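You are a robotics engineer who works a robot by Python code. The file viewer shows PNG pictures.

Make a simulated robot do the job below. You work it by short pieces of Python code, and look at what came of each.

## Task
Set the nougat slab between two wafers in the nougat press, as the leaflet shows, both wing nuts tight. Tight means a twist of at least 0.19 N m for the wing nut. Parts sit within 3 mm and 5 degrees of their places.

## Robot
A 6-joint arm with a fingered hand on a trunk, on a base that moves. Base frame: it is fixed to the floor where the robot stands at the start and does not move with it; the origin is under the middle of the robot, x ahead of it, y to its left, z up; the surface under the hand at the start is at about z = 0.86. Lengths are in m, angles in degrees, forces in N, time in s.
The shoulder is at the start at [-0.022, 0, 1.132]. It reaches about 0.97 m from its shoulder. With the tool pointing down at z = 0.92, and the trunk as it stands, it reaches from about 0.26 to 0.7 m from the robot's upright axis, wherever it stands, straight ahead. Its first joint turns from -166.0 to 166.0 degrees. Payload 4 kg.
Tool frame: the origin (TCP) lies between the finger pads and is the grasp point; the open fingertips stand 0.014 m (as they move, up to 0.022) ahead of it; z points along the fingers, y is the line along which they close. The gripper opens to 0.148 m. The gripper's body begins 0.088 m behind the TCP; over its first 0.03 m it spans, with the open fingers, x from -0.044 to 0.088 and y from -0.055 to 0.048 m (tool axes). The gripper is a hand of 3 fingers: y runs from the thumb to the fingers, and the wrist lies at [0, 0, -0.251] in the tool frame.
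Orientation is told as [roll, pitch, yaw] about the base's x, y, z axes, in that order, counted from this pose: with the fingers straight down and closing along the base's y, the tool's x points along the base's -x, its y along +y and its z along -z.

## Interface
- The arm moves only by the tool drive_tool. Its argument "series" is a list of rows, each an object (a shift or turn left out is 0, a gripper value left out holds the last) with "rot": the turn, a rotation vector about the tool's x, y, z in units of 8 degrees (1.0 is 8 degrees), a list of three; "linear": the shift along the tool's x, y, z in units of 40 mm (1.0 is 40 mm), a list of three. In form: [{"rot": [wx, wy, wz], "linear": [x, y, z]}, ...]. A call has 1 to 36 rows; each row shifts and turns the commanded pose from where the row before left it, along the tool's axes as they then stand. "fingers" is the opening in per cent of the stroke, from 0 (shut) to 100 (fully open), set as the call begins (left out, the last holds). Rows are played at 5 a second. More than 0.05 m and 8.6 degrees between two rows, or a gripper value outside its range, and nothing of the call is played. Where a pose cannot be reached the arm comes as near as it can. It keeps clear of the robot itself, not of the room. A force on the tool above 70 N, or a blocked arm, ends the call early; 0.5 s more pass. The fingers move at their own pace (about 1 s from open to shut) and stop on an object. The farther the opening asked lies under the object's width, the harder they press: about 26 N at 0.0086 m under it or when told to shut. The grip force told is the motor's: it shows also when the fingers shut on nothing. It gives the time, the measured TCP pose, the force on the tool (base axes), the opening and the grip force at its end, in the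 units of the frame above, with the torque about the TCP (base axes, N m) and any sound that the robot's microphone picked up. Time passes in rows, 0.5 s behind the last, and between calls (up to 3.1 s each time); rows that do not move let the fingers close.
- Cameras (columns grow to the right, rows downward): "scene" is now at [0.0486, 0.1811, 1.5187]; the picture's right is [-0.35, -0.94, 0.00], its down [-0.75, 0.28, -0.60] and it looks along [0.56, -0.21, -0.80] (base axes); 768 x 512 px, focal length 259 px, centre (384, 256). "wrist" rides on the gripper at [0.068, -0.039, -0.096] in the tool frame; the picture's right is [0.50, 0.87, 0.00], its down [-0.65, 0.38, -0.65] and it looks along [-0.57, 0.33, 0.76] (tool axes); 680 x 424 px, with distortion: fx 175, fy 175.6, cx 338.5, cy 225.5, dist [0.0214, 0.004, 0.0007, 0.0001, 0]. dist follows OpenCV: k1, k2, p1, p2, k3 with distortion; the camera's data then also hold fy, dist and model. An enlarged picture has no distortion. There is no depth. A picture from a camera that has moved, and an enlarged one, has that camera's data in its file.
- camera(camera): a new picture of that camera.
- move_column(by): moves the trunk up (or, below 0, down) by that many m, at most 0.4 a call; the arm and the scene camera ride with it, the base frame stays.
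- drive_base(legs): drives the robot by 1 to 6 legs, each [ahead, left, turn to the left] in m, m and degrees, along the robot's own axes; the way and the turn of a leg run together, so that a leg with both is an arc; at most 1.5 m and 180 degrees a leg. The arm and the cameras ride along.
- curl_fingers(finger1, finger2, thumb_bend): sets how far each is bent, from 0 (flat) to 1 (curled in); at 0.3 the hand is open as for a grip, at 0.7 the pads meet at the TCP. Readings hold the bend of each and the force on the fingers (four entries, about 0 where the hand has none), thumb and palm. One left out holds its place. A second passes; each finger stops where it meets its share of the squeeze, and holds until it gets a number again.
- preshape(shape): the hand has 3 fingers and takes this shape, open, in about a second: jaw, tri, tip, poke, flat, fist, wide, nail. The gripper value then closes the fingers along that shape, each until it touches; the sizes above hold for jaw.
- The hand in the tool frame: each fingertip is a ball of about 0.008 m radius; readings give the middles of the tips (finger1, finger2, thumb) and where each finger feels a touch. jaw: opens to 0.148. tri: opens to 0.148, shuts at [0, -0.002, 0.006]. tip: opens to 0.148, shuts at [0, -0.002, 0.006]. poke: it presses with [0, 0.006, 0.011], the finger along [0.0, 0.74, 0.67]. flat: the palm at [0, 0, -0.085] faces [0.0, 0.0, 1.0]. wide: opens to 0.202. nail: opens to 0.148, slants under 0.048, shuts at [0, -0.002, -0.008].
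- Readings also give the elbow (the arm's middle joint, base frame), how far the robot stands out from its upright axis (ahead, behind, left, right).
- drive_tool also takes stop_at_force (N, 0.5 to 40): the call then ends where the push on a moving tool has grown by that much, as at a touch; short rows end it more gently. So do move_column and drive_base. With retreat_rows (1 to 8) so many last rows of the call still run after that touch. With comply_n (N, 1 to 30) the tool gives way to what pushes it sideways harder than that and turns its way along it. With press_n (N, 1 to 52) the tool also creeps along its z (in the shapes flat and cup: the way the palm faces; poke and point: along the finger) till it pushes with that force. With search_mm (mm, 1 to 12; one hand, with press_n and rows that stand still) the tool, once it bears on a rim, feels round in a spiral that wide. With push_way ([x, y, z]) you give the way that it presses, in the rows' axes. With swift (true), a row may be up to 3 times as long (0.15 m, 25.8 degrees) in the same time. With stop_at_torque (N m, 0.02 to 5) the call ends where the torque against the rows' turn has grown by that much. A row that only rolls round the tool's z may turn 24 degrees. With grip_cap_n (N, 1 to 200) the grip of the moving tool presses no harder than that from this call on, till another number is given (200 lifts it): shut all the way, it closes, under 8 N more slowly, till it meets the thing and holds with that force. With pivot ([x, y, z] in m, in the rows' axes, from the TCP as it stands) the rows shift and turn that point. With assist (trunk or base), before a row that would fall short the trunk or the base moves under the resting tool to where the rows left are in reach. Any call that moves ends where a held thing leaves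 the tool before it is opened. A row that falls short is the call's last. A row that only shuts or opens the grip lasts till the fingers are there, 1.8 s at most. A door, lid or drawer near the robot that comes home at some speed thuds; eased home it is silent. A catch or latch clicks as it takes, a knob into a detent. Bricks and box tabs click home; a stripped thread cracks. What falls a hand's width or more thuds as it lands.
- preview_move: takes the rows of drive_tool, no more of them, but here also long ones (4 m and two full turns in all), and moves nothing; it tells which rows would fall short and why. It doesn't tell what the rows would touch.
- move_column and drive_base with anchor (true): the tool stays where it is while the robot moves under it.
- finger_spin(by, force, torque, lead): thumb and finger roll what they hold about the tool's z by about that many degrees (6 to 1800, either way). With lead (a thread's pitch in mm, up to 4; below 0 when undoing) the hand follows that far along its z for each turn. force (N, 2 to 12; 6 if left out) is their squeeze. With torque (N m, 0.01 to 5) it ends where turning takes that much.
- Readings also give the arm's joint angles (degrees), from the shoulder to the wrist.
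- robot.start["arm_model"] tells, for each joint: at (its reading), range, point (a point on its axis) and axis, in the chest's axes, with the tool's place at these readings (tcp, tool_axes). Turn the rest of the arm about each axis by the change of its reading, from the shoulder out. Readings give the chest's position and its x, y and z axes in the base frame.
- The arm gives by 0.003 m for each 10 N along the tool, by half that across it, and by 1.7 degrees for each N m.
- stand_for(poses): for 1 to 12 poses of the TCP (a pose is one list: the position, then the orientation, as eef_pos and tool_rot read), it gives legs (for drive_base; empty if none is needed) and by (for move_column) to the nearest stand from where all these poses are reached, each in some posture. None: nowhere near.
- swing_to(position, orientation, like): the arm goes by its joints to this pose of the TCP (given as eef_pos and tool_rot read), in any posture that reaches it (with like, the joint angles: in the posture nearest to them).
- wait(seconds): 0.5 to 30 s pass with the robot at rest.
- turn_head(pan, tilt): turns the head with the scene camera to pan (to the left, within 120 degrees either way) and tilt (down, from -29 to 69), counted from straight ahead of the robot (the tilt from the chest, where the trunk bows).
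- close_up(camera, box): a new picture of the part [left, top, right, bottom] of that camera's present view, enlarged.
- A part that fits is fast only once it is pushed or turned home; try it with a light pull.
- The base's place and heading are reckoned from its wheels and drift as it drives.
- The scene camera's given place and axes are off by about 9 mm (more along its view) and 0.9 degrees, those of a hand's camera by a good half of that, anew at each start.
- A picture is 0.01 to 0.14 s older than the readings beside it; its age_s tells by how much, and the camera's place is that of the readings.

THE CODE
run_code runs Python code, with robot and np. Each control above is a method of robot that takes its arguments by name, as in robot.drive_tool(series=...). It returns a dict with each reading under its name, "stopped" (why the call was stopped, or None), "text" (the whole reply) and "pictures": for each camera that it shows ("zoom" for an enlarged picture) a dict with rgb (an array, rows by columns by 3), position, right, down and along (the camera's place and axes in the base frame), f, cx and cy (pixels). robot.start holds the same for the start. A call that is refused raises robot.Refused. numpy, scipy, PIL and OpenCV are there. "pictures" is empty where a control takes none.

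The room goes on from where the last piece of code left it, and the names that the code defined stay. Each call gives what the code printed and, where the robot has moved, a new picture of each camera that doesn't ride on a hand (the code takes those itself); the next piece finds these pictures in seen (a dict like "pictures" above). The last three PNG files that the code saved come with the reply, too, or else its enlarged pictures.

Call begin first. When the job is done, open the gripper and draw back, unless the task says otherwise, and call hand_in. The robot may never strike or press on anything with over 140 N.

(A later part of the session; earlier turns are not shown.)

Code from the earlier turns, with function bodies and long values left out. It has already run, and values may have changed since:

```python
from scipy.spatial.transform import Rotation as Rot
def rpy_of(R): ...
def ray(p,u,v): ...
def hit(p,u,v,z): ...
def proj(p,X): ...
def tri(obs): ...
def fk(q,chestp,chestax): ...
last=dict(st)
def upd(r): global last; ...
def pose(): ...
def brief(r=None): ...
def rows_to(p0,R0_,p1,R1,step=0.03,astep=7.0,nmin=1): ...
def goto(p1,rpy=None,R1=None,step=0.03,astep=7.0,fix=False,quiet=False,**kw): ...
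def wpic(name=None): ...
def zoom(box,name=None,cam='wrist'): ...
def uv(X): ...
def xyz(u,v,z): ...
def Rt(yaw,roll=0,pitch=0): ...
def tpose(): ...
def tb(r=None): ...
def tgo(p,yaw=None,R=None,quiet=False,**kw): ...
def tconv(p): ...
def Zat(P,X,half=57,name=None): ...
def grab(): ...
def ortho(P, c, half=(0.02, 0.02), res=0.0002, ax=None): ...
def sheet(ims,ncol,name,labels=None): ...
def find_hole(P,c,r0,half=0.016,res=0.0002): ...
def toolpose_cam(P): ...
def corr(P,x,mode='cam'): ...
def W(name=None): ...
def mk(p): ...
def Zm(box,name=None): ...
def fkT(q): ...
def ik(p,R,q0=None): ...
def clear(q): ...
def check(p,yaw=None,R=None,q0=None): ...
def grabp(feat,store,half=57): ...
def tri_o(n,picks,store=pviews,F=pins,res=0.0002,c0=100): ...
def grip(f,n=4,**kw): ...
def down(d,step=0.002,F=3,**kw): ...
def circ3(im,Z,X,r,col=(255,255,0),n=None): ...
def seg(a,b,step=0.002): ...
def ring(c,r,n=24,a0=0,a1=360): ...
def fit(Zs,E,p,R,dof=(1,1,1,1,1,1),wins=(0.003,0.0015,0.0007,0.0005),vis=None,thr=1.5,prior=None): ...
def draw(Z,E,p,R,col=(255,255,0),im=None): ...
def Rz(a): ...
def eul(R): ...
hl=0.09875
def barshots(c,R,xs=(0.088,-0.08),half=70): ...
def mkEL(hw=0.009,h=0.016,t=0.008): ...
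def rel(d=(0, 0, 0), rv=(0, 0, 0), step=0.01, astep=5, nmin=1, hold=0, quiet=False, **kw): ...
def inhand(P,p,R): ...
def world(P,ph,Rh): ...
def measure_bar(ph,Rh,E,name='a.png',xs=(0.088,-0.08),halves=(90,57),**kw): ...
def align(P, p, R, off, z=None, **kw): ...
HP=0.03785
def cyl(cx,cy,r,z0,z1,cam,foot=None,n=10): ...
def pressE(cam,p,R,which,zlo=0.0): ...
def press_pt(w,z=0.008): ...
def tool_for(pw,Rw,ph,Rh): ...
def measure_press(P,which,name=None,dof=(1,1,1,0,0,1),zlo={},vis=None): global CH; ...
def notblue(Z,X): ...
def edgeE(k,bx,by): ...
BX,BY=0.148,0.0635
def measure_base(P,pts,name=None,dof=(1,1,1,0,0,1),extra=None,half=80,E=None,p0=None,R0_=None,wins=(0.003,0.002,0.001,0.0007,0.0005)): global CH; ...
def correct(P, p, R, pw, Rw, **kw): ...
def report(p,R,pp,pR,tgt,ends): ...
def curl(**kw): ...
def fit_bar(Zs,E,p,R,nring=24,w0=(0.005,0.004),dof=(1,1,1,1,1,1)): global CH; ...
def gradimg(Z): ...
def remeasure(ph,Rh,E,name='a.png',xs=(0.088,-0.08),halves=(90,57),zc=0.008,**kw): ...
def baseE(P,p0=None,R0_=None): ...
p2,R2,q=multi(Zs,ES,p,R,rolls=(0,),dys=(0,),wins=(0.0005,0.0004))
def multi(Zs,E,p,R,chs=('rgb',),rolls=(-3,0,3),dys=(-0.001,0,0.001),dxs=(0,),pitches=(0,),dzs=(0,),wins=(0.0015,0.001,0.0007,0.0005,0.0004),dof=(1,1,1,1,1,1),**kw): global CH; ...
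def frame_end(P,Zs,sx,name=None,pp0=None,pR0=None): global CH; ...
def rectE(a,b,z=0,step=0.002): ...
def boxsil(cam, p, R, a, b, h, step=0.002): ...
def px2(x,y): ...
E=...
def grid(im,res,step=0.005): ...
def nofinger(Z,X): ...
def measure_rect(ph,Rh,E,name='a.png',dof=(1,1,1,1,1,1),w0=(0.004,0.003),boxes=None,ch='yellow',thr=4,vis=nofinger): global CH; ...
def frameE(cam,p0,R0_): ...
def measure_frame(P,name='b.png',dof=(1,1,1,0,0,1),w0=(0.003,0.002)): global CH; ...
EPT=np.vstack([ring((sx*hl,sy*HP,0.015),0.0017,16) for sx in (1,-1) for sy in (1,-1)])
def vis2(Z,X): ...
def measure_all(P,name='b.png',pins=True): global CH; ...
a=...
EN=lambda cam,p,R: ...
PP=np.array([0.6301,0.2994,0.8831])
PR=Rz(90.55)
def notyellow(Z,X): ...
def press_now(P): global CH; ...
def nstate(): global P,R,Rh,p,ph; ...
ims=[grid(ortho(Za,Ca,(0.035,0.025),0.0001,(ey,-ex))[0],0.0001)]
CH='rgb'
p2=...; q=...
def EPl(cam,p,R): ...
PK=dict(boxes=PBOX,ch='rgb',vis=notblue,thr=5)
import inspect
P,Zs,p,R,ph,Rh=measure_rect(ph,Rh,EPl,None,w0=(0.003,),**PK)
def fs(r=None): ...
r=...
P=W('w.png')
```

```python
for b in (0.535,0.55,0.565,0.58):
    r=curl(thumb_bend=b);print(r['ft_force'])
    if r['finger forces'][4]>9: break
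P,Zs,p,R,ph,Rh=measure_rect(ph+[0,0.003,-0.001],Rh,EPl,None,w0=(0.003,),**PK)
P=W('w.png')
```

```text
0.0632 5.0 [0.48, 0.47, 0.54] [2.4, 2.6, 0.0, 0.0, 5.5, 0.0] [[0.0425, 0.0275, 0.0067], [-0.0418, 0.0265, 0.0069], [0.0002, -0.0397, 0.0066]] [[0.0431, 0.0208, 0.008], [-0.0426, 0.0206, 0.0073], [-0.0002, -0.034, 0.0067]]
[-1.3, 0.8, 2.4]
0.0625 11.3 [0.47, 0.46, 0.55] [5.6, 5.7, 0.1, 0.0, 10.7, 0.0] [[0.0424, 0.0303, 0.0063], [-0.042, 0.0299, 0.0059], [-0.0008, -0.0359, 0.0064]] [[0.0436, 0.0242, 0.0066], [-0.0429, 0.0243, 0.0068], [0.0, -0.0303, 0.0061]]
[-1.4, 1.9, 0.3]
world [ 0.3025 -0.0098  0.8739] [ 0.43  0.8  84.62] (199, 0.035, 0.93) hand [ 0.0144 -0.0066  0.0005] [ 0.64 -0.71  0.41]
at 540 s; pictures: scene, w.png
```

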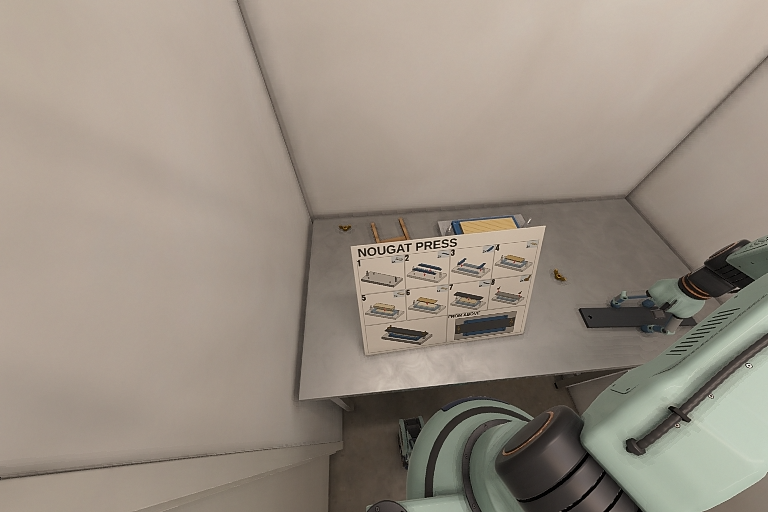

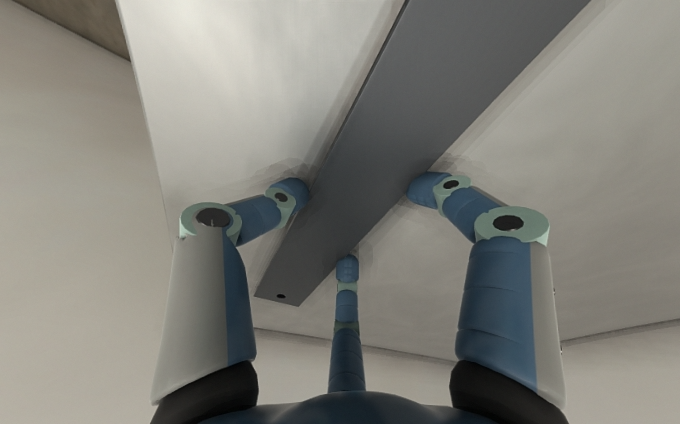

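```python
Rh0=np.diag([1.,-1,-1])
ph=np.array([0,-0.003,0.0045]);Rh=Rh0.copy()
P,Zs,p,R,ph,Rh=measure_rect(ph,Rh,EPl,None,w0=(0.003,),**PK)
r=rel((0,0,0.004),step=0.002,hold=3);fs()
P,Zs,p,R,ph,Rh=measure_rect(ph,Rh,EPl,None,w0=(0.003,),**PK)
r=upd(robot.wait(seconds=3));fs()
P,Zs,p,R,ph,Rh=measure_rect(ph,Rh,EPl,'a.png',w0=(0.003,),**PK)
P=W('w.png')
```

```text
world [ 0.3044 -0.0295  0.8685] [-0.05 -0.6  85.59] (265, 0.049, 0.88) hand [-0.0051 -0.0031  0.006 ] [ 0.16  0.69 -0.55]
t 540.8 uvz [ 0.308  -0.0229  0.875 ] rpy [  0.   -0.1 -94.9] F [ 0.1 -0.2 -4.8] T [ 0.02 -0.    0.02] w 0.0626 ff 9.8 j7 -61.9 stop None 
F [0.0, -0.2, -4.8] fing [4.8, 5.0, 0.1, 0.0, 9.7, 0.0] [[0.0425, 0.0256, 0.0062], [-0.0417, 0.0249, 0.0056], [-0.0002, -0.0297, 0.0059]] [[0.042, 0.031, 0.0054], [-0.0416, 0.0312, 0.0062], [0.0001, -0.0338, 0.0057]]
world [ 0.3064 -0.0311  0.8695] [ 1.15 -0.86 85.81] (265, 0.046, 0.86) hand [-0.0065 -0.0018  0.0068] [ 1.16  0.82 -0.65]
F [-0.4, -1.3, -4.7] fing [4.7, 5.0, 0.1, 0.0, 9.6, 0.1] [[0.0426, 0.0242, 0.0062], [-0.0423, 0.0248, 0.0065], [0.0004, -0.029, 0.0056]] [[0.042, 0.031, 0.0054], [-0.0416, 0.0312, 0.0062], [0.0001, -0.0338, 0.0057]]
world [ 0.3063 -0.0312  0.8695] [ 1.16 -0.85 85.79] (266, 0.05, 0.86) hand [-0.0066 -0.0018  0.0068] [ 1.17  0.82 -0.64]
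at 544 s; pictures: scene, a.png, w.png
```

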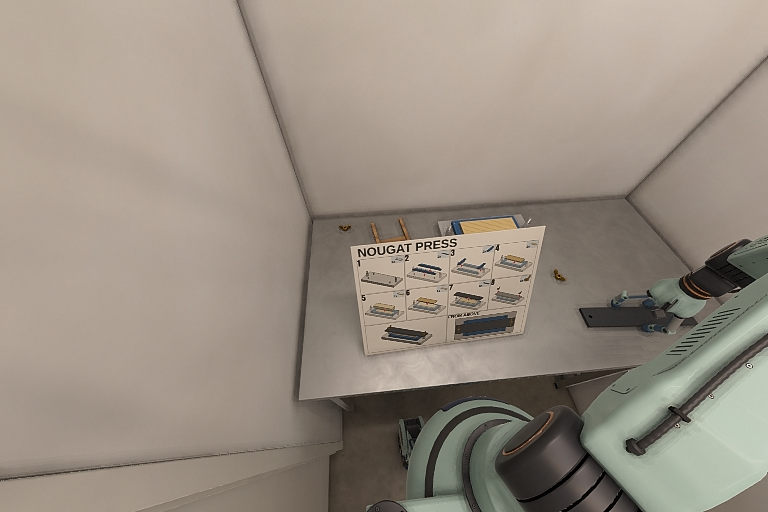

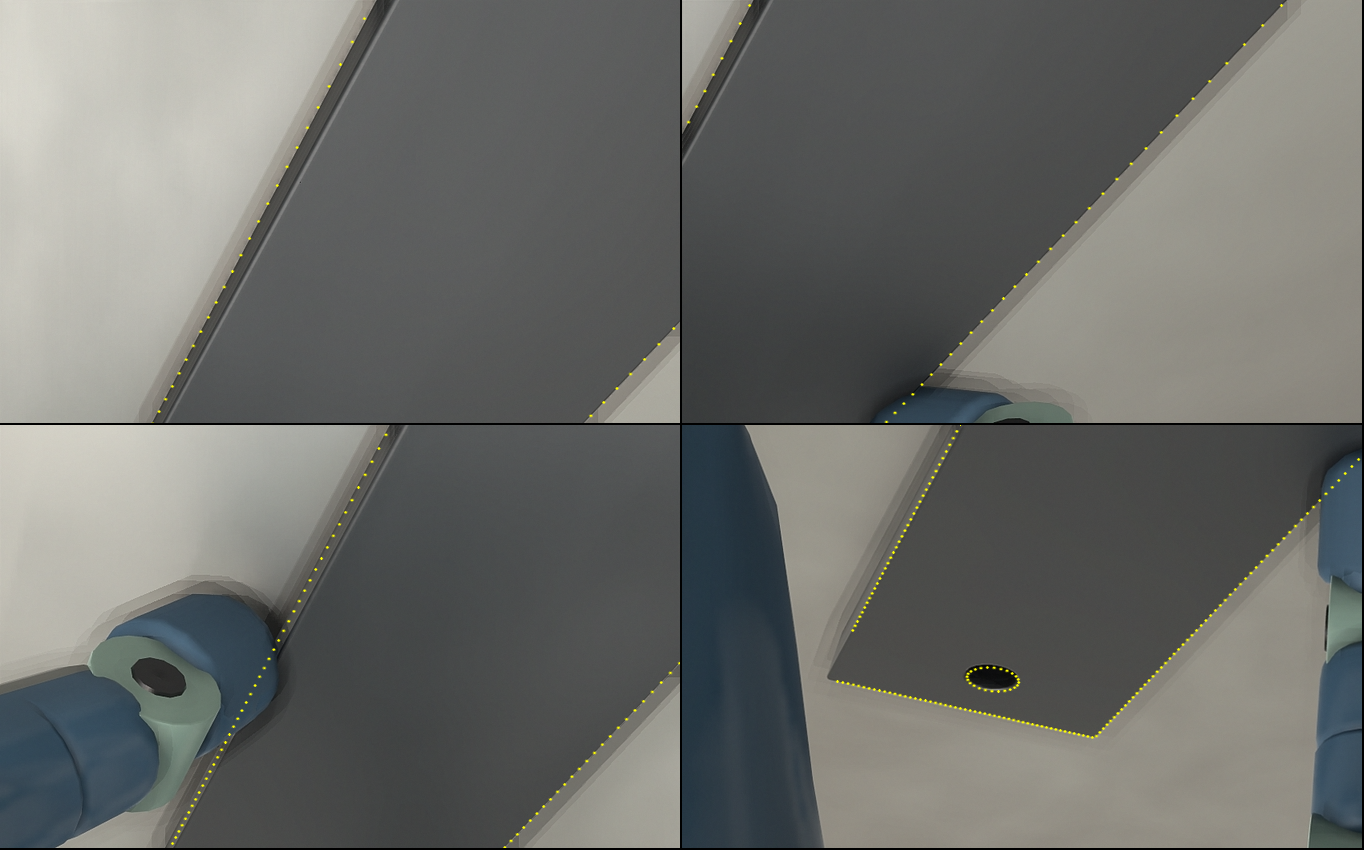

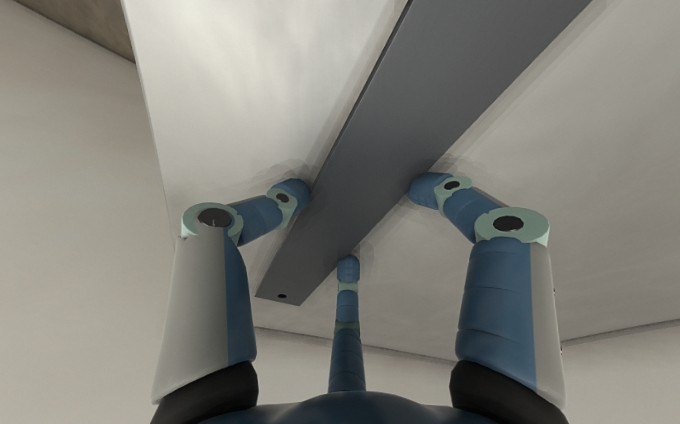

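```python
print(EPl.shape, EPl[:,:3].min(0),EPl[:,:3].max(0))
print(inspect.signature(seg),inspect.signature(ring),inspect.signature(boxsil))
PL,PW,PT=0.1465,0.0267,0.010
def EPlate(cam,p,R,top=True):
    c=R.T@(cam-p);E=[]
    # far side top edge, near side bottom edge (silhouette)
    for s in (1,-1):
        z=-PT if c[1]*s>PW+0.0005 else 0
        E.append(seg((-PL+0.003,s*PW,z),(PL-0.003,s*PW,z),0.002))
        z=-PT if c[0]*s>PL else 0
        E.append(seg((s*PL,-PW+0.002,z),(s*PL,PW-0.002,z),0.001))
    E.append(EPl[(np.abs(np.abs(EPl[:,0])-0.1315)<0.006)&(np.abs(EPl[:,1])<0.006)])
    return np.vstack(E)
ph=np.array([0,-0.003,0.0045]);Rh=Rh0.copy()
P,Zs,p,R,ph,Rh=measure_rect(ph,Rh,EPlate,None,w0=(0.003,),**PK)
r=rel((0,0,0.003),step=0.002,hold=3);fs()
P,Zs,p,R,ph,Rh=measure_rect(ph,Rh,EPlate,'a.png',w0=(0.003,),**PK)
P=W('w.png')
```

```text
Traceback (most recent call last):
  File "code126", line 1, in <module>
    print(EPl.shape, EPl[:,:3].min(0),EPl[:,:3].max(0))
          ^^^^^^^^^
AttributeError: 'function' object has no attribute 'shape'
at 544 s; pictures: none, as the robot has not moved
```

```python
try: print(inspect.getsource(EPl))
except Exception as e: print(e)
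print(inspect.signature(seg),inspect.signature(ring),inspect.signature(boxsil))
PL,PW,PT=0.1465,0.0267,0.010
E0=EPl(P['position'],p,R);EH=E0[(np.abs(np.abs(E0[:,0])-0.1315)<0.006)&(np.abs(E0[:,1])<0.006)]
def EPlate(cam,p,R,top=True):
    c=R.T@(cam-p);E=[]
    for s in (1,-1):
        z=-PT if c[1]*s>PW+0.0005 else 0
        E.append(seg((-PL+0.003,s*PW,z),(PL-0.003,s*PW,z),0.002))
        z=-PT if c[0]*s>PL else 0
        E.append(seg((s*PL,-PW+0.002,z),(s*PL,PW-0.002,z),0.001))
    E.append(EH)
    return np.vstack(E)
ph=np.array([0,-0.003,0.0045]);Rh=Rh0.copy()
P,Zs,p,R,ph,Rh=measure_rect(ph,Rh,EPlate,None,w0=(0.003,),**PK)
r=rel((0,0,0.003),step=0.002,hold=3);fs()
P,Zs,p,R,ph,Rh=measure_rect(ph,Rh,EPlate,'a.png',w0=(0.003,),**PK)
P=W('w.png')
```

```text
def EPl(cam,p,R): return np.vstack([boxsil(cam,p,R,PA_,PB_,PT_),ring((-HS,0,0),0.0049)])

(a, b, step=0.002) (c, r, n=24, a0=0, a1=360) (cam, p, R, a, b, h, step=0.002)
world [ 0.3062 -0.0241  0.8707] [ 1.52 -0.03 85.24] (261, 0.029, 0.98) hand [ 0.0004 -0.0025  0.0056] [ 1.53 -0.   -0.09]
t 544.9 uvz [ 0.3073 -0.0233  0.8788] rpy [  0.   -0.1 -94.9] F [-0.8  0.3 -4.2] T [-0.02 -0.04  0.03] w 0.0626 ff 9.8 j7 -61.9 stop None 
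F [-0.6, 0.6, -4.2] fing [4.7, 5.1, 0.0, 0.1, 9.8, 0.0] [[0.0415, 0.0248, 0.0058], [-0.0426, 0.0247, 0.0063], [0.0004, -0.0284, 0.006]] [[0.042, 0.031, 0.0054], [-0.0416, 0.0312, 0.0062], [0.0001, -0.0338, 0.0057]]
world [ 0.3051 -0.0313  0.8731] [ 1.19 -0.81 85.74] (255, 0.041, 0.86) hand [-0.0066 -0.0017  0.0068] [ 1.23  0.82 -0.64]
at 545 s; pictures: scene, a.png, w.png
```

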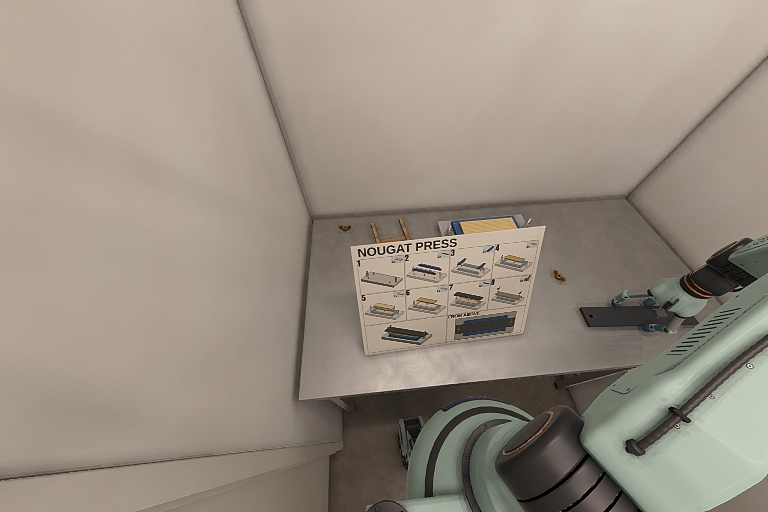

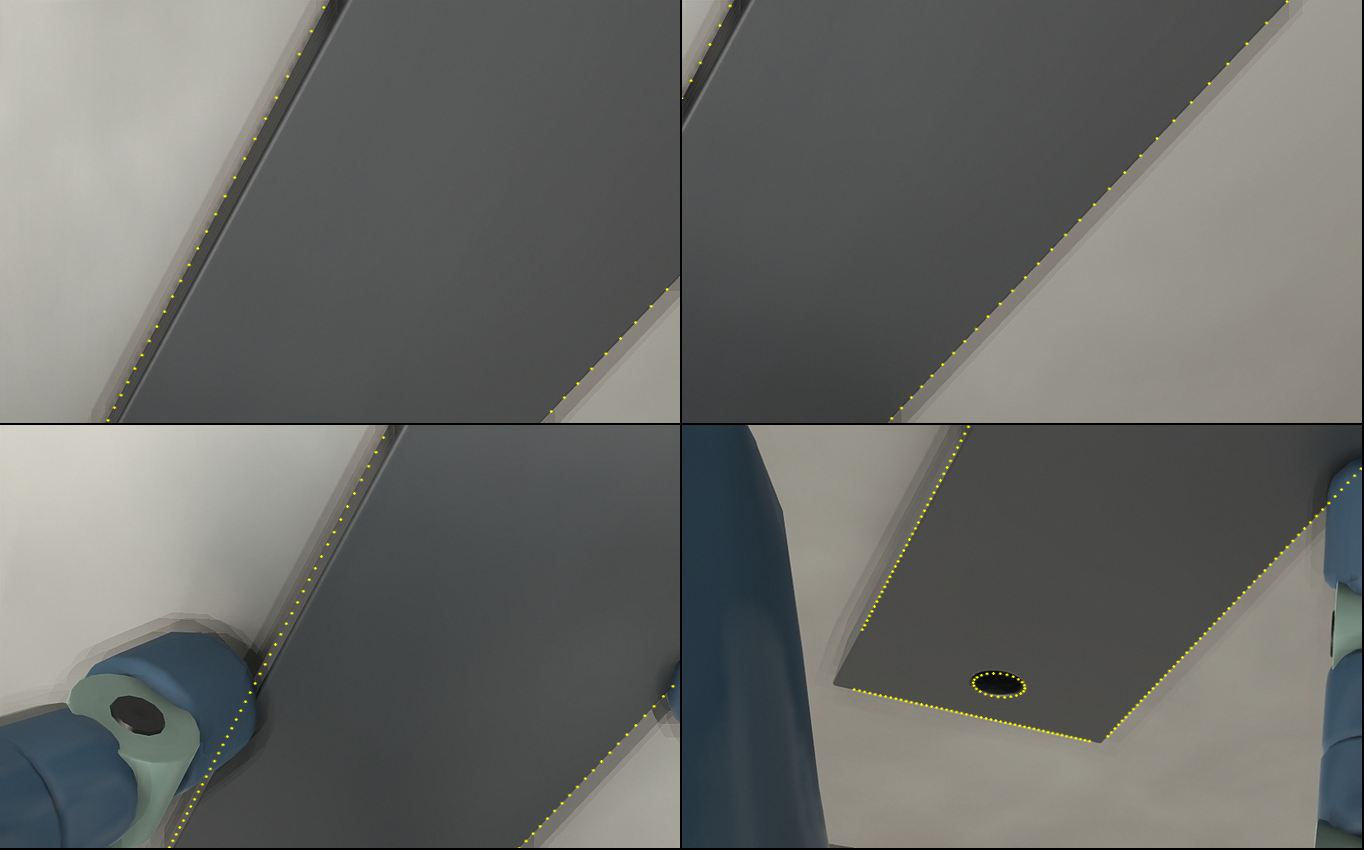

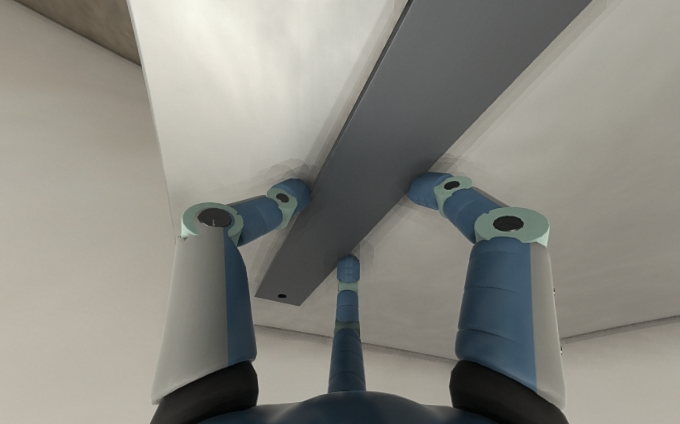

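```python
def mplate(ph,Rh,name=None):
    P=W();p,R=world(P,ph,Rh)
    Zs=[Zat(P,p+R@np.array(x),h) for x,h in PK['boxes']]
    global CH
    CH='rgb';best=None
    for dy,dz in ((0,0),(0.001,0),(-0.001,0),(0,0.001),(0,-0.001)):
        p0=p+R@np.array([0,dy,dz]);pri=lambda pp,RR:(pp-p)*1000*0.03
        try: p1,R1,q=fit(Zs,EPlate(P['position'],p0,R),p0,R,wins=(0.0012,0.0008,0.0006,0.0005),vis=notblue,thr=5,prior=pri)
        except Exception as e: continue
        sc=q[0]*q[2]
        if best is None or sc>best[0]: best=(sc,p1,R1,q)
    _,p,R,q=best;ph,Rh=inhand(P,p,R)
    print('t',last['time_s'],'world',p,eul(R),q,'hand',(ph*1000).round(2),eul(Rh@np.diag([1,-1,-1])))
    if name: sheet([draw(Z,EPlate(P['position'],p,R),p,R) for Z in Zs],2,name)
    return P,Zs,p,R,ph,Rh
ph=np.array([0.0004,-0.0025,0.0056]);Rh=Rot.from_euler('x',1.5,degrees=True).as_matrix()@Rh0
P,Zs,p,R,ph,Rh=mplate(ph,Rh)
for i in range(2):
    r=upd(robot.wait(seconds=12));fs()
    P,Zs,p,R,ph,Rh=mplate(ph,Rh,'a.png' if i else None)
```

```text
t 544.9 world [ 0.305  -0.0244  0.8743] [ 1.59 -0.02 85.2 ] (263, 0.032, 0.99) hand [ 0.27 -2.43  5.61] [ 1.63  0.03 -0.1 ]
F [-0.1, 0.3, -5.1] fing [4.7, 5.1, 0.0, 0.0, 9.7, 0.0] [[0.0416, 0.0249, 0.0058], [-0.0418, 0.0253, 0.0057], [0.0002, -0.0288, 0.0058]] [[0.042, 0.031, 0.0054], [-0.0416, 0.0312, 0.0062], [0.0001, -0.0338, 0.0057]]
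t 556.9 world [ 0.305  -0.0245  0.8742] [ 1.56 -0.02 85.2 ] (263, 0.031, 0.99) hand [ 0.17 -2.44  5.69] [ 1.59  0.03 -0.11]
F [-0.1, 0.6, -4.1] fing [4.7, 4.8, 0.0, 0.0, 9.7, 0.0] [[0.0417, 0.0248, 0.0056], [-0.0435, 0.0253, 0.006], [0.0001, -0.0292, 0.0062]] [[0.042, 0.031, 0.0054], [-0.0416, 0.0312, 0.0062], [0.0001, -0.0338, 0.0057]]
t 568.9 world [ 0.305  -0.0245  0.8741] [ 1.52 -0.02 85.2 ] (264, 0.033, 1.0) hand [ 0.14 -2.43  5.77] [ 1.56  0.02 -0.1 ]
at 569 s; pictures: scene, a.png
```

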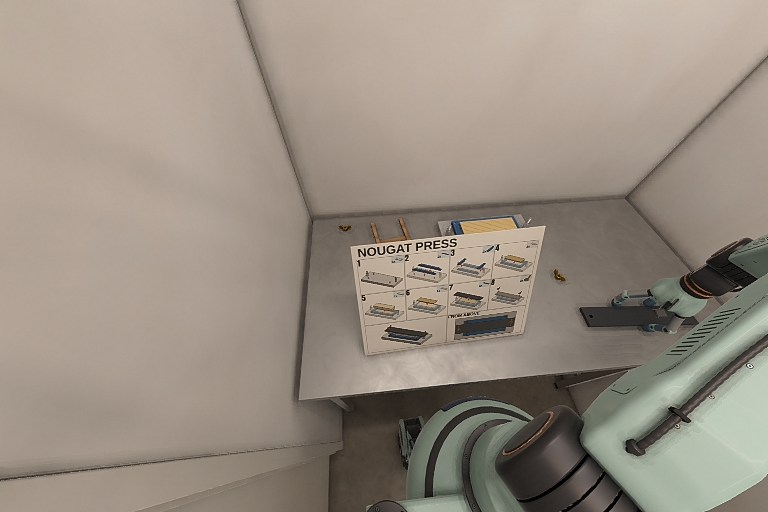

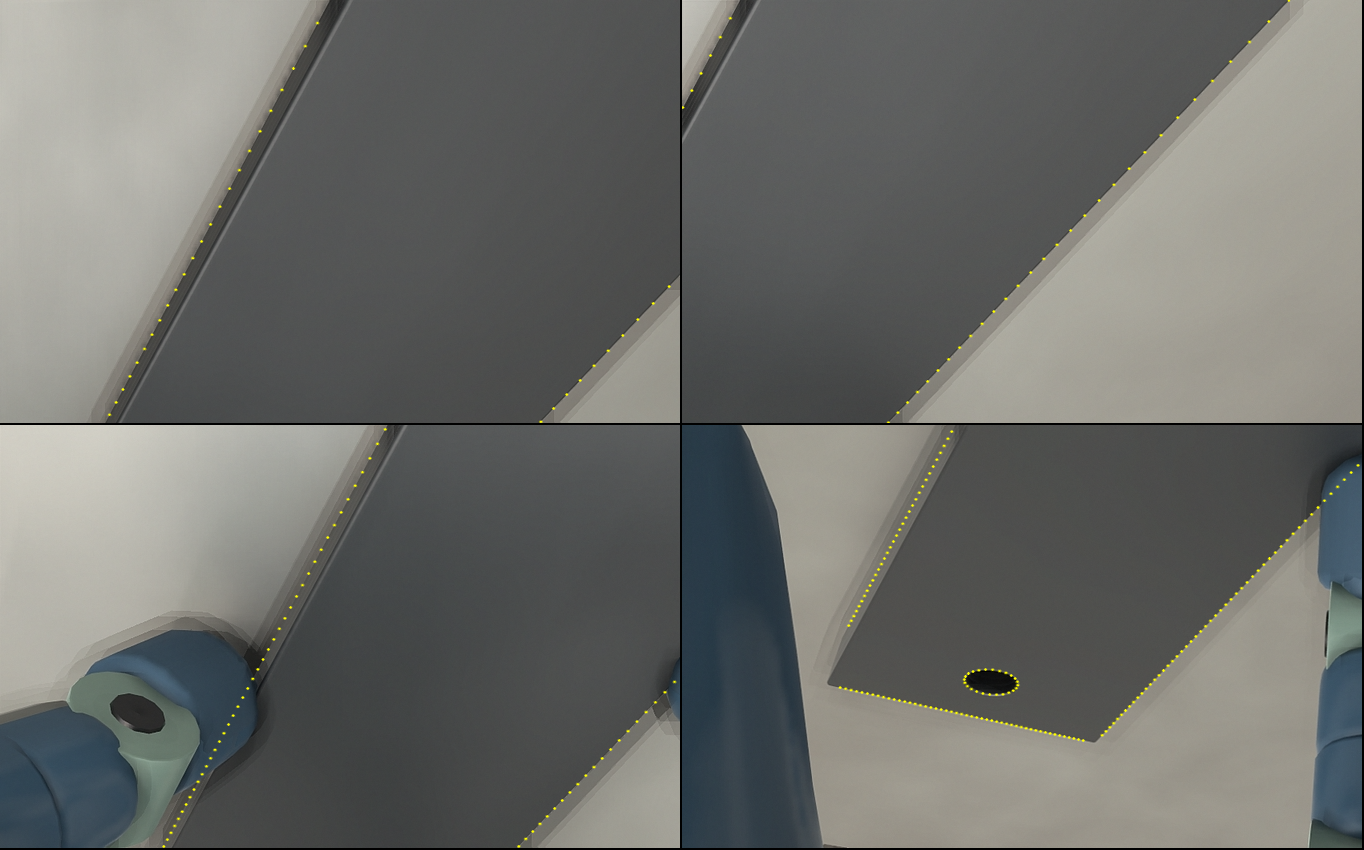

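```python
for pt in [(0.307,-0.023,0.965),(0.42,0.0,0.965),(0.52,0.05,0.965),(0.58,0.15,0.965),(0.63,0.24,0.965),(0.633,0.30,0.965)]: check(pt,-90)
r=tgo((0.307,-0.023,0.90),yaw=-94.9,step=0.004);fs()
P,Zs,p,R,ph,Rh=mplate(ph,Rh)
r=tgo((0.35,-0.04,0.90),yaw=-90,step=0.006,astep=1);fs()
P,Zs,p,R,ph,Rh=mplate(ph,Rh)
P=W('w.png')
```

```text
(0.307, -0.023, 0.965) -90 q [ 62.  43.   0.  85.   5.  51. -66.] err 0.0 {'upper': 0.273, 'fore': 0.267, 'wrist': 0.28, 'cam': 0.248, 'fing': 0.262}
(0.42, 0.0, 0.965) -90 q [ 52.  48.  -0.  73.   4.  57. -55.] err 0.0 {'upper': 0.227, 'fore': 0.207, 'wrist': 0.251, 'cam': 0.201, 'fing': 0.241}
(0.52, 0.05, 0.965) -90 q [ 42.  52.  -0.  63.   3.  62. -45.] err 0.0 {'upper': 0.178, 'fore': 0.15, 'wrist': 0.215, 'cam': 0.163, 'fing': 0.215}
(0.58, 0.15, 0.965) -90 q [ 32.  50.   0.  67.   3.  59. -34.] err 0.0 {'upper': 0.172, 'fore': 0.109, 'wrist': 0.157, 'cam': 0.114, 'fing': 0.162}
(0.63, 0.24, 0.965) -90 q [ 23.  50.   0.  67.   2.  60. -24.] err 0.0 {'upper': 0.159, 'fore': 0.099, 'wrist': 0.148, 'cam': 0.13, 'fing': 0.153}
(0.633, 0.3, 0.965) -90 q [ 17.  46.  -0.  73.   2.  57. -19.] err 0.0 {'upper': 0.172, 'fore': 0.106, 'wrist': 0.138, 'cam': 0.133, 'fing': 0.144}
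t 570.4 uvz [ 0.3067 -0.0242  0.9015] rpy [  0.   -0.1 -94.9] F [ 0.2  0.4 -4.4] T [-0.04 -0.02  0.  ] w 0.0626 ff 9.6 j7 -61.8 stop None 
F [0.4, 0.3, -4.4] fing [4.6, 4.9, 0.1, 0.0, 9.9, 0.1] [[0.0418, 0.025, 0.006], [-0.0426, 0.0251, 0.0066], [0.0007, -0.0295, 0.0051]] [[0.042, 0.031, 0.0054], [-0.043, 0.0303, 0.0067], [0.0001, -0.0338, 0.0057]]
t 570.4 world [ 0.3062 -0.0241  0.8951] [ 1.52  0.04 85.26] (263, 0.018, 1.0) hand [ 0.28 -2.41  5.78] [ 1.6  -0.   -0.09]
t 572.5 uvz [ 0.3499 -0.0384  0.8996] rpy [  0.2   0.1 -90. ] F [-0.  -0.4 -4.6] T [-0.01  0.   -0.01] w 0.0626 ff 9.8 j7 -63.3 stop None 
F [-0.2, -0.4, -4.6] fing [4.7, 4.9, 0.0, 0.1, 9.8, 0.1] [[0.0423, 0.0248, 0.0071], [-0.0432, 0.0246, 0.0069], [0.0001, -0.0294, 0.0056]] [[0.042, 0.031, 0.0054], [-0.043, 0.0303, 0.0067], [0.0001, -0.0338, 0.0057]]
t 572.5 world [ 0.3482 -0.0383  0.8928] [ 1.63 -0.45 90.08] (265, 0.02, 1.0) hand [ 0.21 -2.34  5.89] [ 1.74  0.01 -0.09]
at 572 s; pictures: scene, w.png
```

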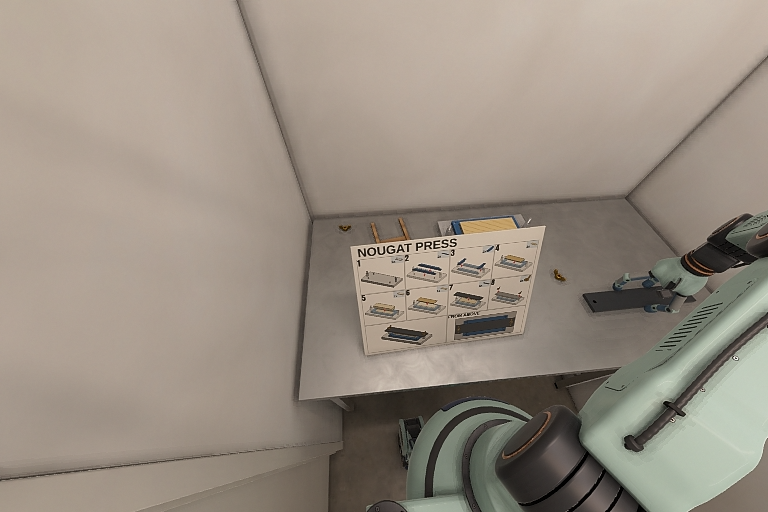

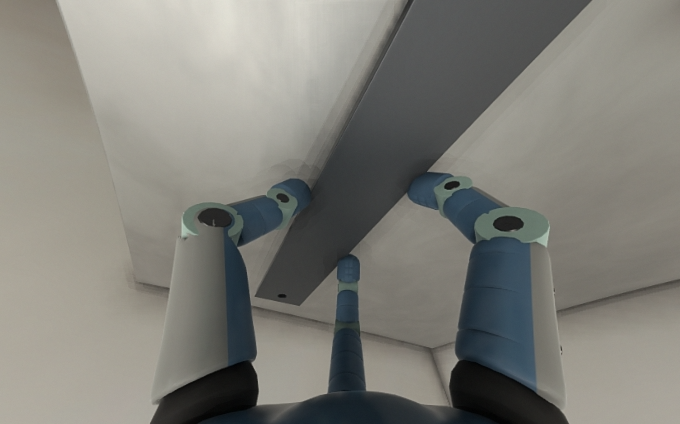

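```python
for pt in [(0.47,-0.02,0.925),(0.53,0.06,0.966),(0.60,0.18,0.966),(0.632,0.299,0.966)]:
    r=tgo(pt,yaw=-90 if pt[1]<0.2 else -89.45,step=0.008,astep=1);fs()
    if r['stopped'] or r['finger forces'][4]<7: break
    if pt[1]<0.1:
        P,Zs,p,R,ph,Rh=mplate(ph,Rh)
        if ph[2]>0.0072: break
P=W('w.png')
```

```text
t 576.1 uvz [ 0.4702 -0.02    0.9256] rpy [  0.1   0.1 -90. ] F [ 0.4  0.1 -4.1] T [ 0.02 -0.02 -0.01] w 0.0626 ff 9.1 j7 -52.2 stop None 
F [0.4, -0.1, -4.1] fing [4.5, 4.8, 0.0, 0.1, 9.7, 0.1] [[0.0419, 0.025, 0.0068], [-0.0425, 0.0249, 0.007], [0.0003, -0.0287, 0.006]] [[0.042, 0.031, 0.0054], [-0.043, 0.0303, 0.0067], [0.0001, -0.0338, 0.0057]]
t 576.1 world [ 0.4685 -0.0204  0.9201] [ 1.87 -0.03 90.03] (261, 0.017, 1.0) hand [ 0.27 -2.29  6.04] [ 2.1  -0.1  -0.07]
t 579.2 uvz [0.5295 0.0592 0.9654] rpy [ -0.4   0.3 -90. ] F [-0.9  0.9 -4.1] T [-0.01  0.    0.02] w 0.0626 ff 9.9 j7 -43.3 stop None 
F [-0.4, 1.2, -4.1] fing [4.4, 4.7, 0.1, 0.0, 9.7, 0.0] [[0.0421, 0.0253, 0.0066], [-0.043, 0.0247, 0.0071], [-0.0003, -0.0283, 0.0059]] [[0.042, 0.031, 0.0054], [-0.043, 0.0303, 0.0067], [0.0001, -0.0338, 0.0057]]
t 579.2 world [0.5277 0.0586 0.9597] [ 2.49  0.03 90.05] (261, 0.031, 1.0) hand [ 0.2  -2.25  6.22] [ 2.21 -0.11 -0.06]
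STOPPED stopped in row 9: the held thing left the tool; the commanded pose is now the measured one
t 581.3 uvz [0.557  0.105  0.9681] rpy [ -0.3  -0.3 -90. ] F [-0.  -0.4 -1. ] T [0.01 0.03 0.  ] w 0.0586 ff 0.1 j7 -38.3 stop stopped in row 9: the held thing left the tool; the commanded pose is now the measured one 
F [-0.2, -0.3, -1.0] fing [0.0, 0.1, 0.0, 0.0, 0.1, 0.1] None [[0.0419, 0.0256, 0.0058], [-0.0426, 0.0233, 0.0059], [0.0006, -0.0358, 0.0063]]
at 581 s; pictures: scene, w.png
```

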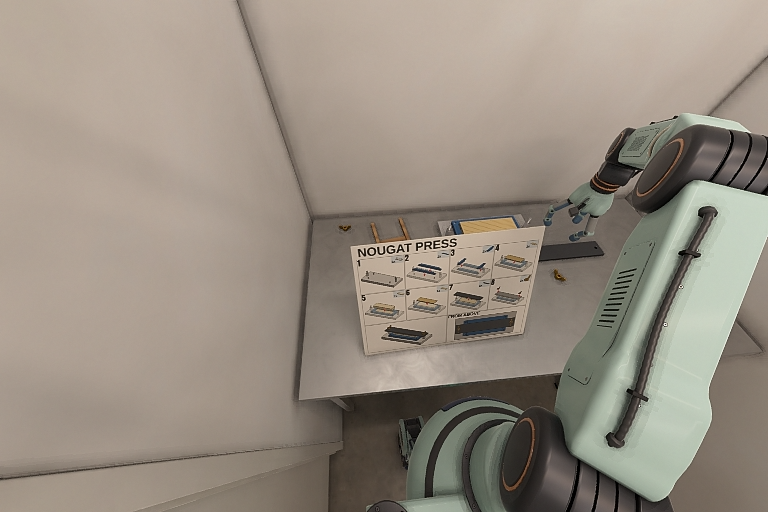

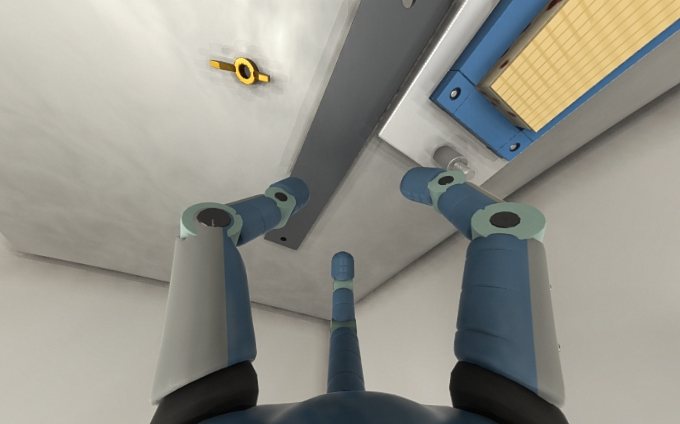

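```python
print(last['text'])
P=W('w.png')
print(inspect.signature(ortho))
Z1=Zat(P,np.array([0.59,0.2,0.88]),130,'a.png')
Z2=Zat(P,np.array([0.56,0.12,0.88]),100,'b.png')
```

```text
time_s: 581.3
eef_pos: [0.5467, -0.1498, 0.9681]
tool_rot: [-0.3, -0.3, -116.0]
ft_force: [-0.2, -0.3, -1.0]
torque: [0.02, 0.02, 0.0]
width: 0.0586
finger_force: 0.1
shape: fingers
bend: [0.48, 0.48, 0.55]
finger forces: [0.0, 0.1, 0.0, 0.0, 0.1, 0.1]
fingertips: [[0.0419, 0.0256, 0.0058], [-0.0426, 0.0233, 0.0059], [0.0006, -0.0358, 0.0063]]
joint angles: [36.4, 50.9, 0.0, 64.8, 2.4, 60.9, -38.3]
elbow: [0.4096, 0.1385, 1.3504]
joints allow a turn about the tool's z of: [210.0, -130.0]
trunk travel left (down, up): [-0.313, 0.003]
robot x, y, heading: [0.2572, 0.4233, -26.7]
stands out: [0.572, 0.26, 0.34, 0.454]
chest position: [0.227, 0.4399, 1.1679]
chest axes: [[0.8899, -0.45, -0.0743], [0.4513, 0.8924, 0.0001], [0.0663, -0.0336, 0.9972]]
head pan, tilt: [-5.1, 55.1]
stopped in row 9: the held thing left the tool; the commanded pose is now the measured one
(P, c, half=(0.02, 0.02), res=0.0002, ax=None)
at 581 s; pictures: w.png, a.png, b.png
```

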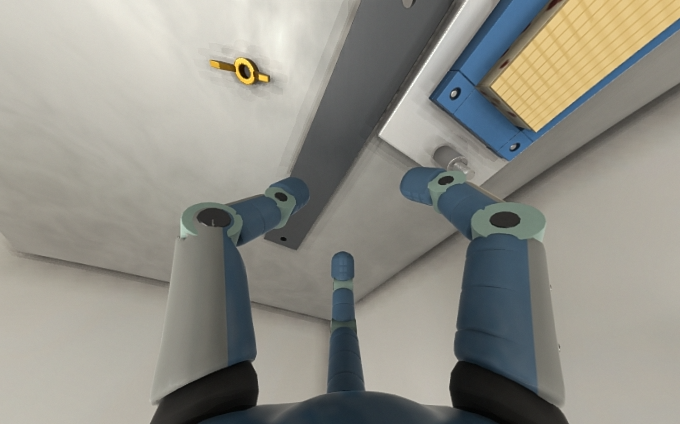

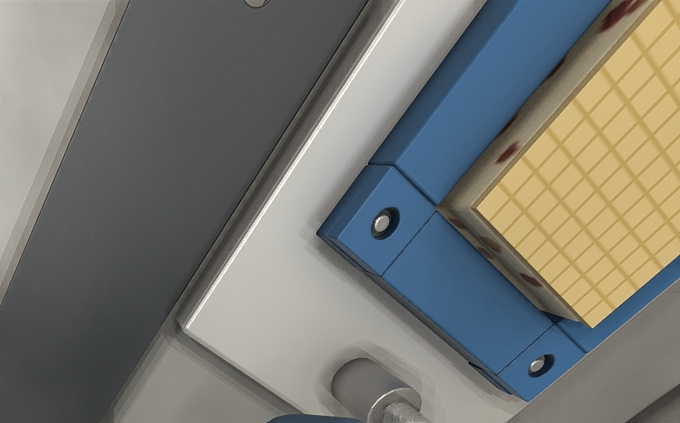

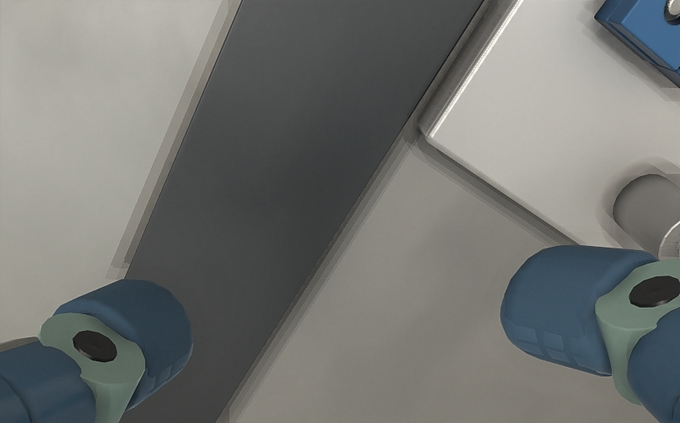

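```python
P=W()
h1=hit(P,(283,239),0.870);h2=hit(P,(408,2),0.870);print(h1,h2)
h1=np.ravel(h1);h2=np.ravel(h2)
a=np.degrees(np.arctan2(h2[1]-h1[1],h2[0]-h1[0]));p=(h1+h2)/2;R=Rz(a);print(p,a,np.linalg.norm(h1-h2))
Zs=[Zat(P,p+R@np.array(x),h) for x,h in [((0.085,0,0),100),((0.0,0,0),80),((-0.115,0,0),57)]]
CH='rgb'
p,R,q=fit(Zs,EPlate(P['position'],p,R),p,R,dof=(1,1,0,0,0,1),wins=(0.003,0.002,0.001),vis=notblue,thr=5);print(p,eul(R),q)
p,R,q=fit(Zs,EPlate(P['position'],p,R),p,R,wins=(0.001,0.0007),vis=notblue,thr=5);print(p,eul(R),q)
ims=[draw(Z,EPlate(P['position'],p,R),p,R) for Z in Zs]
pl,Rl=p.copy(),R.copy()
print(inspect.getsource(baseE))
Zs=[Zat(P,PP+PR@np.array(x),h) for x,h in [((-0.12,0.05,0.0),90),((-0.03,0.04,0.016),110),((-0.12,-0.02,0.016),70)]]
E=np.vstack([baseE(P),pressE(P['position'],PP,PR,['sR'])])
p2,R2,q=fit(Zs,E,PP,PR,dof=(1,1,0,0,0,1),wins=(0.003,0.002,0.001),vis=vis2,thr=3);print('press',p2,eul(R2),q,PP)
ims+=[draw(Z,np.vstack([E,EPT]),p2,R2) for Z in Zs]
sheet(ims,2,'a.png')
```

```text
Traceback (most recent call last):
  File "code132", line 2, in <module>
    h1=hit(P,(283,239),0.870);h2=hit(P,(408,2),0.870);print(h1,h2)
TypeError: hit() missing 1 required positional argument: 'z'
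at 581 s; pictures: none, as the robot has not moved
```

```python
P=W()
h1=hit(P,283,239,0.870);h2=hit(P,408,2,0.870);print(h1,h2)
h1=np.ravel(h1);h2=np.ravel(h2)
a=np.degrees(np.arctan2(h2[1]-h1[1],h2[0]-h1[0]));p=(h1+h2)/2;R=Rz(a);print(p,a,np.linalg.norm(h1-h2))
Zs=[Zat(P,p+R@np.array(x),h) for x,h in [((0.085,0,0),100),((0.0,0,0),80),((-0.115,0,0),57)]]
CH='rgb'
p,R,q=fit(Zs,EPlate(P['position'],p,R),p,R,dof=(1,1,0,0,0,1),wins=(0.003,0.002,0.001),vis=notblue,thr=5);print(p,eul(R),q)
p,R,q=fit(Zs,EPlate(P['position'],p,R),p,R,wins=(0.001,0.0007),vis=notblue,thr=5);print(p,eul(R),q)
ims=[draw(Z,EPlate(P['position'],p,R),p,R) for Z in Zs]
pl,Rl=p.copy(),R.copy()
Zs=[Zat(P,PP+PR@np.array(x),h) for x,h in [((-0.12,0.05,0.0),90),((-0.03,0.04,0.016),110),((-0.12,-0.02,0.016),70)]]
E=np.vstack([baseE(P),pressE(P['position'],PP,PR,['sR'])])
p2,R2,q=fit(Zs,E,PP,PR,dof=(1,1,0,0,0,1),wins=(0.003,0.002,0.001),vis=vis2,thr=3);print('press',p2,eul(R2),q,PP)
ims+=[draw(Z,np.vstack([E,EPT]),p2,R2) for Z in Zs]
sheet(ims,2,'a.png')
```

```text
[ 0.5368 -0.0421  0.87  ] [0.5378 0.2194 0.87  ]
[0.5373 0.0887 0.87  ] 89.77899186446844 0.2614109242236692
[0.5374 0.0898 0.87  ] [ 0.    0.   90.09] (312, 0.081, 0.77)
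[0.5371 0.0903 0.871 ] [-0.03 -0.26 90.14] (326, 0.05, 0.99)
press [0.6271 0.2976 0.8831] [ 0.    0.   92.21] (111, 0.129, 0.6) [0.6301 0.2994 0.8831]
at 581 s; pictures: a.png
```

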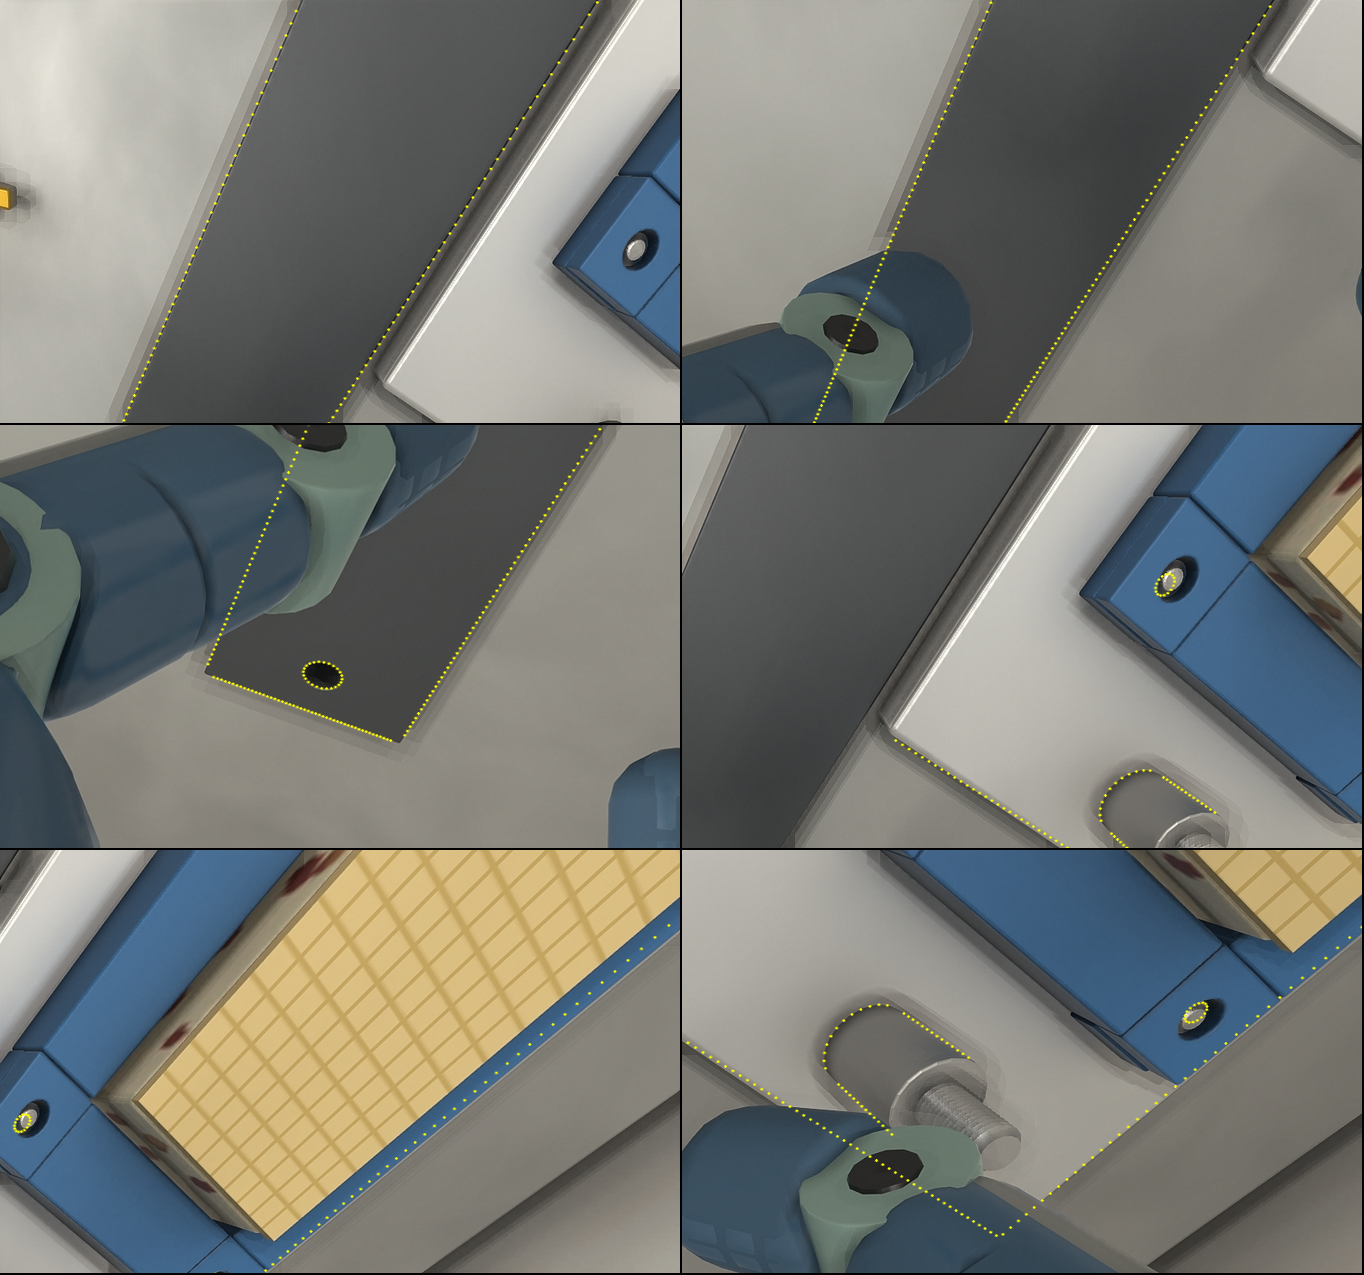

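```python
print(BX,BY,HP,hl)
grip(55,n=3,grip_cap_n=30);r=curl(thumb_bend=0.465)
pl[2]=0.870;Rl=Rz(90.1)
tgt=pl+np.array([0.0128,-0.008,0]);tgt[2]=0.90
check(tgt,-89.9)
r=tgo(tgt+[0,0,0.03],yaw=-89.9,step=0.02)
r=tgo(tgt,yaw=-89.9,step=0.01)
P=W();ph,Rh=inhand(P,pl,Rl)
P,Zs,p,R,ph,Rh=measure_rect(ph,Rh,EPlate,'a.png',w0=(0.003,),**PK)
P=W('w.png')
```

```text
0.148 0.0635 0.03785 0.09875
0.0721 0.3 [0.48, 0.48, 0.46] [0.0, 0.0, 0.0, 0.1, 0.0, 0.0] [[0.0418, 0.024, 0.0057], [-0.0426, 0.0233, 0.0059], [0.0001, -0.0516, 0.0051]] None
[0.5499 0.0823 0.9   ] -89.9 q [ 38.  58.  -0.  63.   3.  56. -41.] err 0.0 {'upper': 0.136, 'fore': 0.099, 'wrist': 0.197, 'cam': 0.163, 'fing': 0.215}
t 583.9 uvz [0.5496 0.0828 0.9283] rpy [  0.    0.  -89.9] F [-0.   0.3 -0.3] T [-0.02 -0.03  0.  ] w 0.0721 ff 0.1 j7 -40.6 stop None 
t 585.0 uvz [0.5496 0.0818 0.9001] rpy [  0.1  -0.1 -89.9] F [-1.3  0.6 -0.8] T [0.06 0.01 0.  ] w 0.0721 ff 0.0 j7 -40.7 stop None 
world [0.5367 0.0899 0.8706] [-0.02 -0.44 90.06] (308, 0.052, 0.97) hand [ 0.0092 -0.0134  0.0303] [ 0.03  0.73 -0.25]
at 585 s; pictures: scene, a.png, w.png
```

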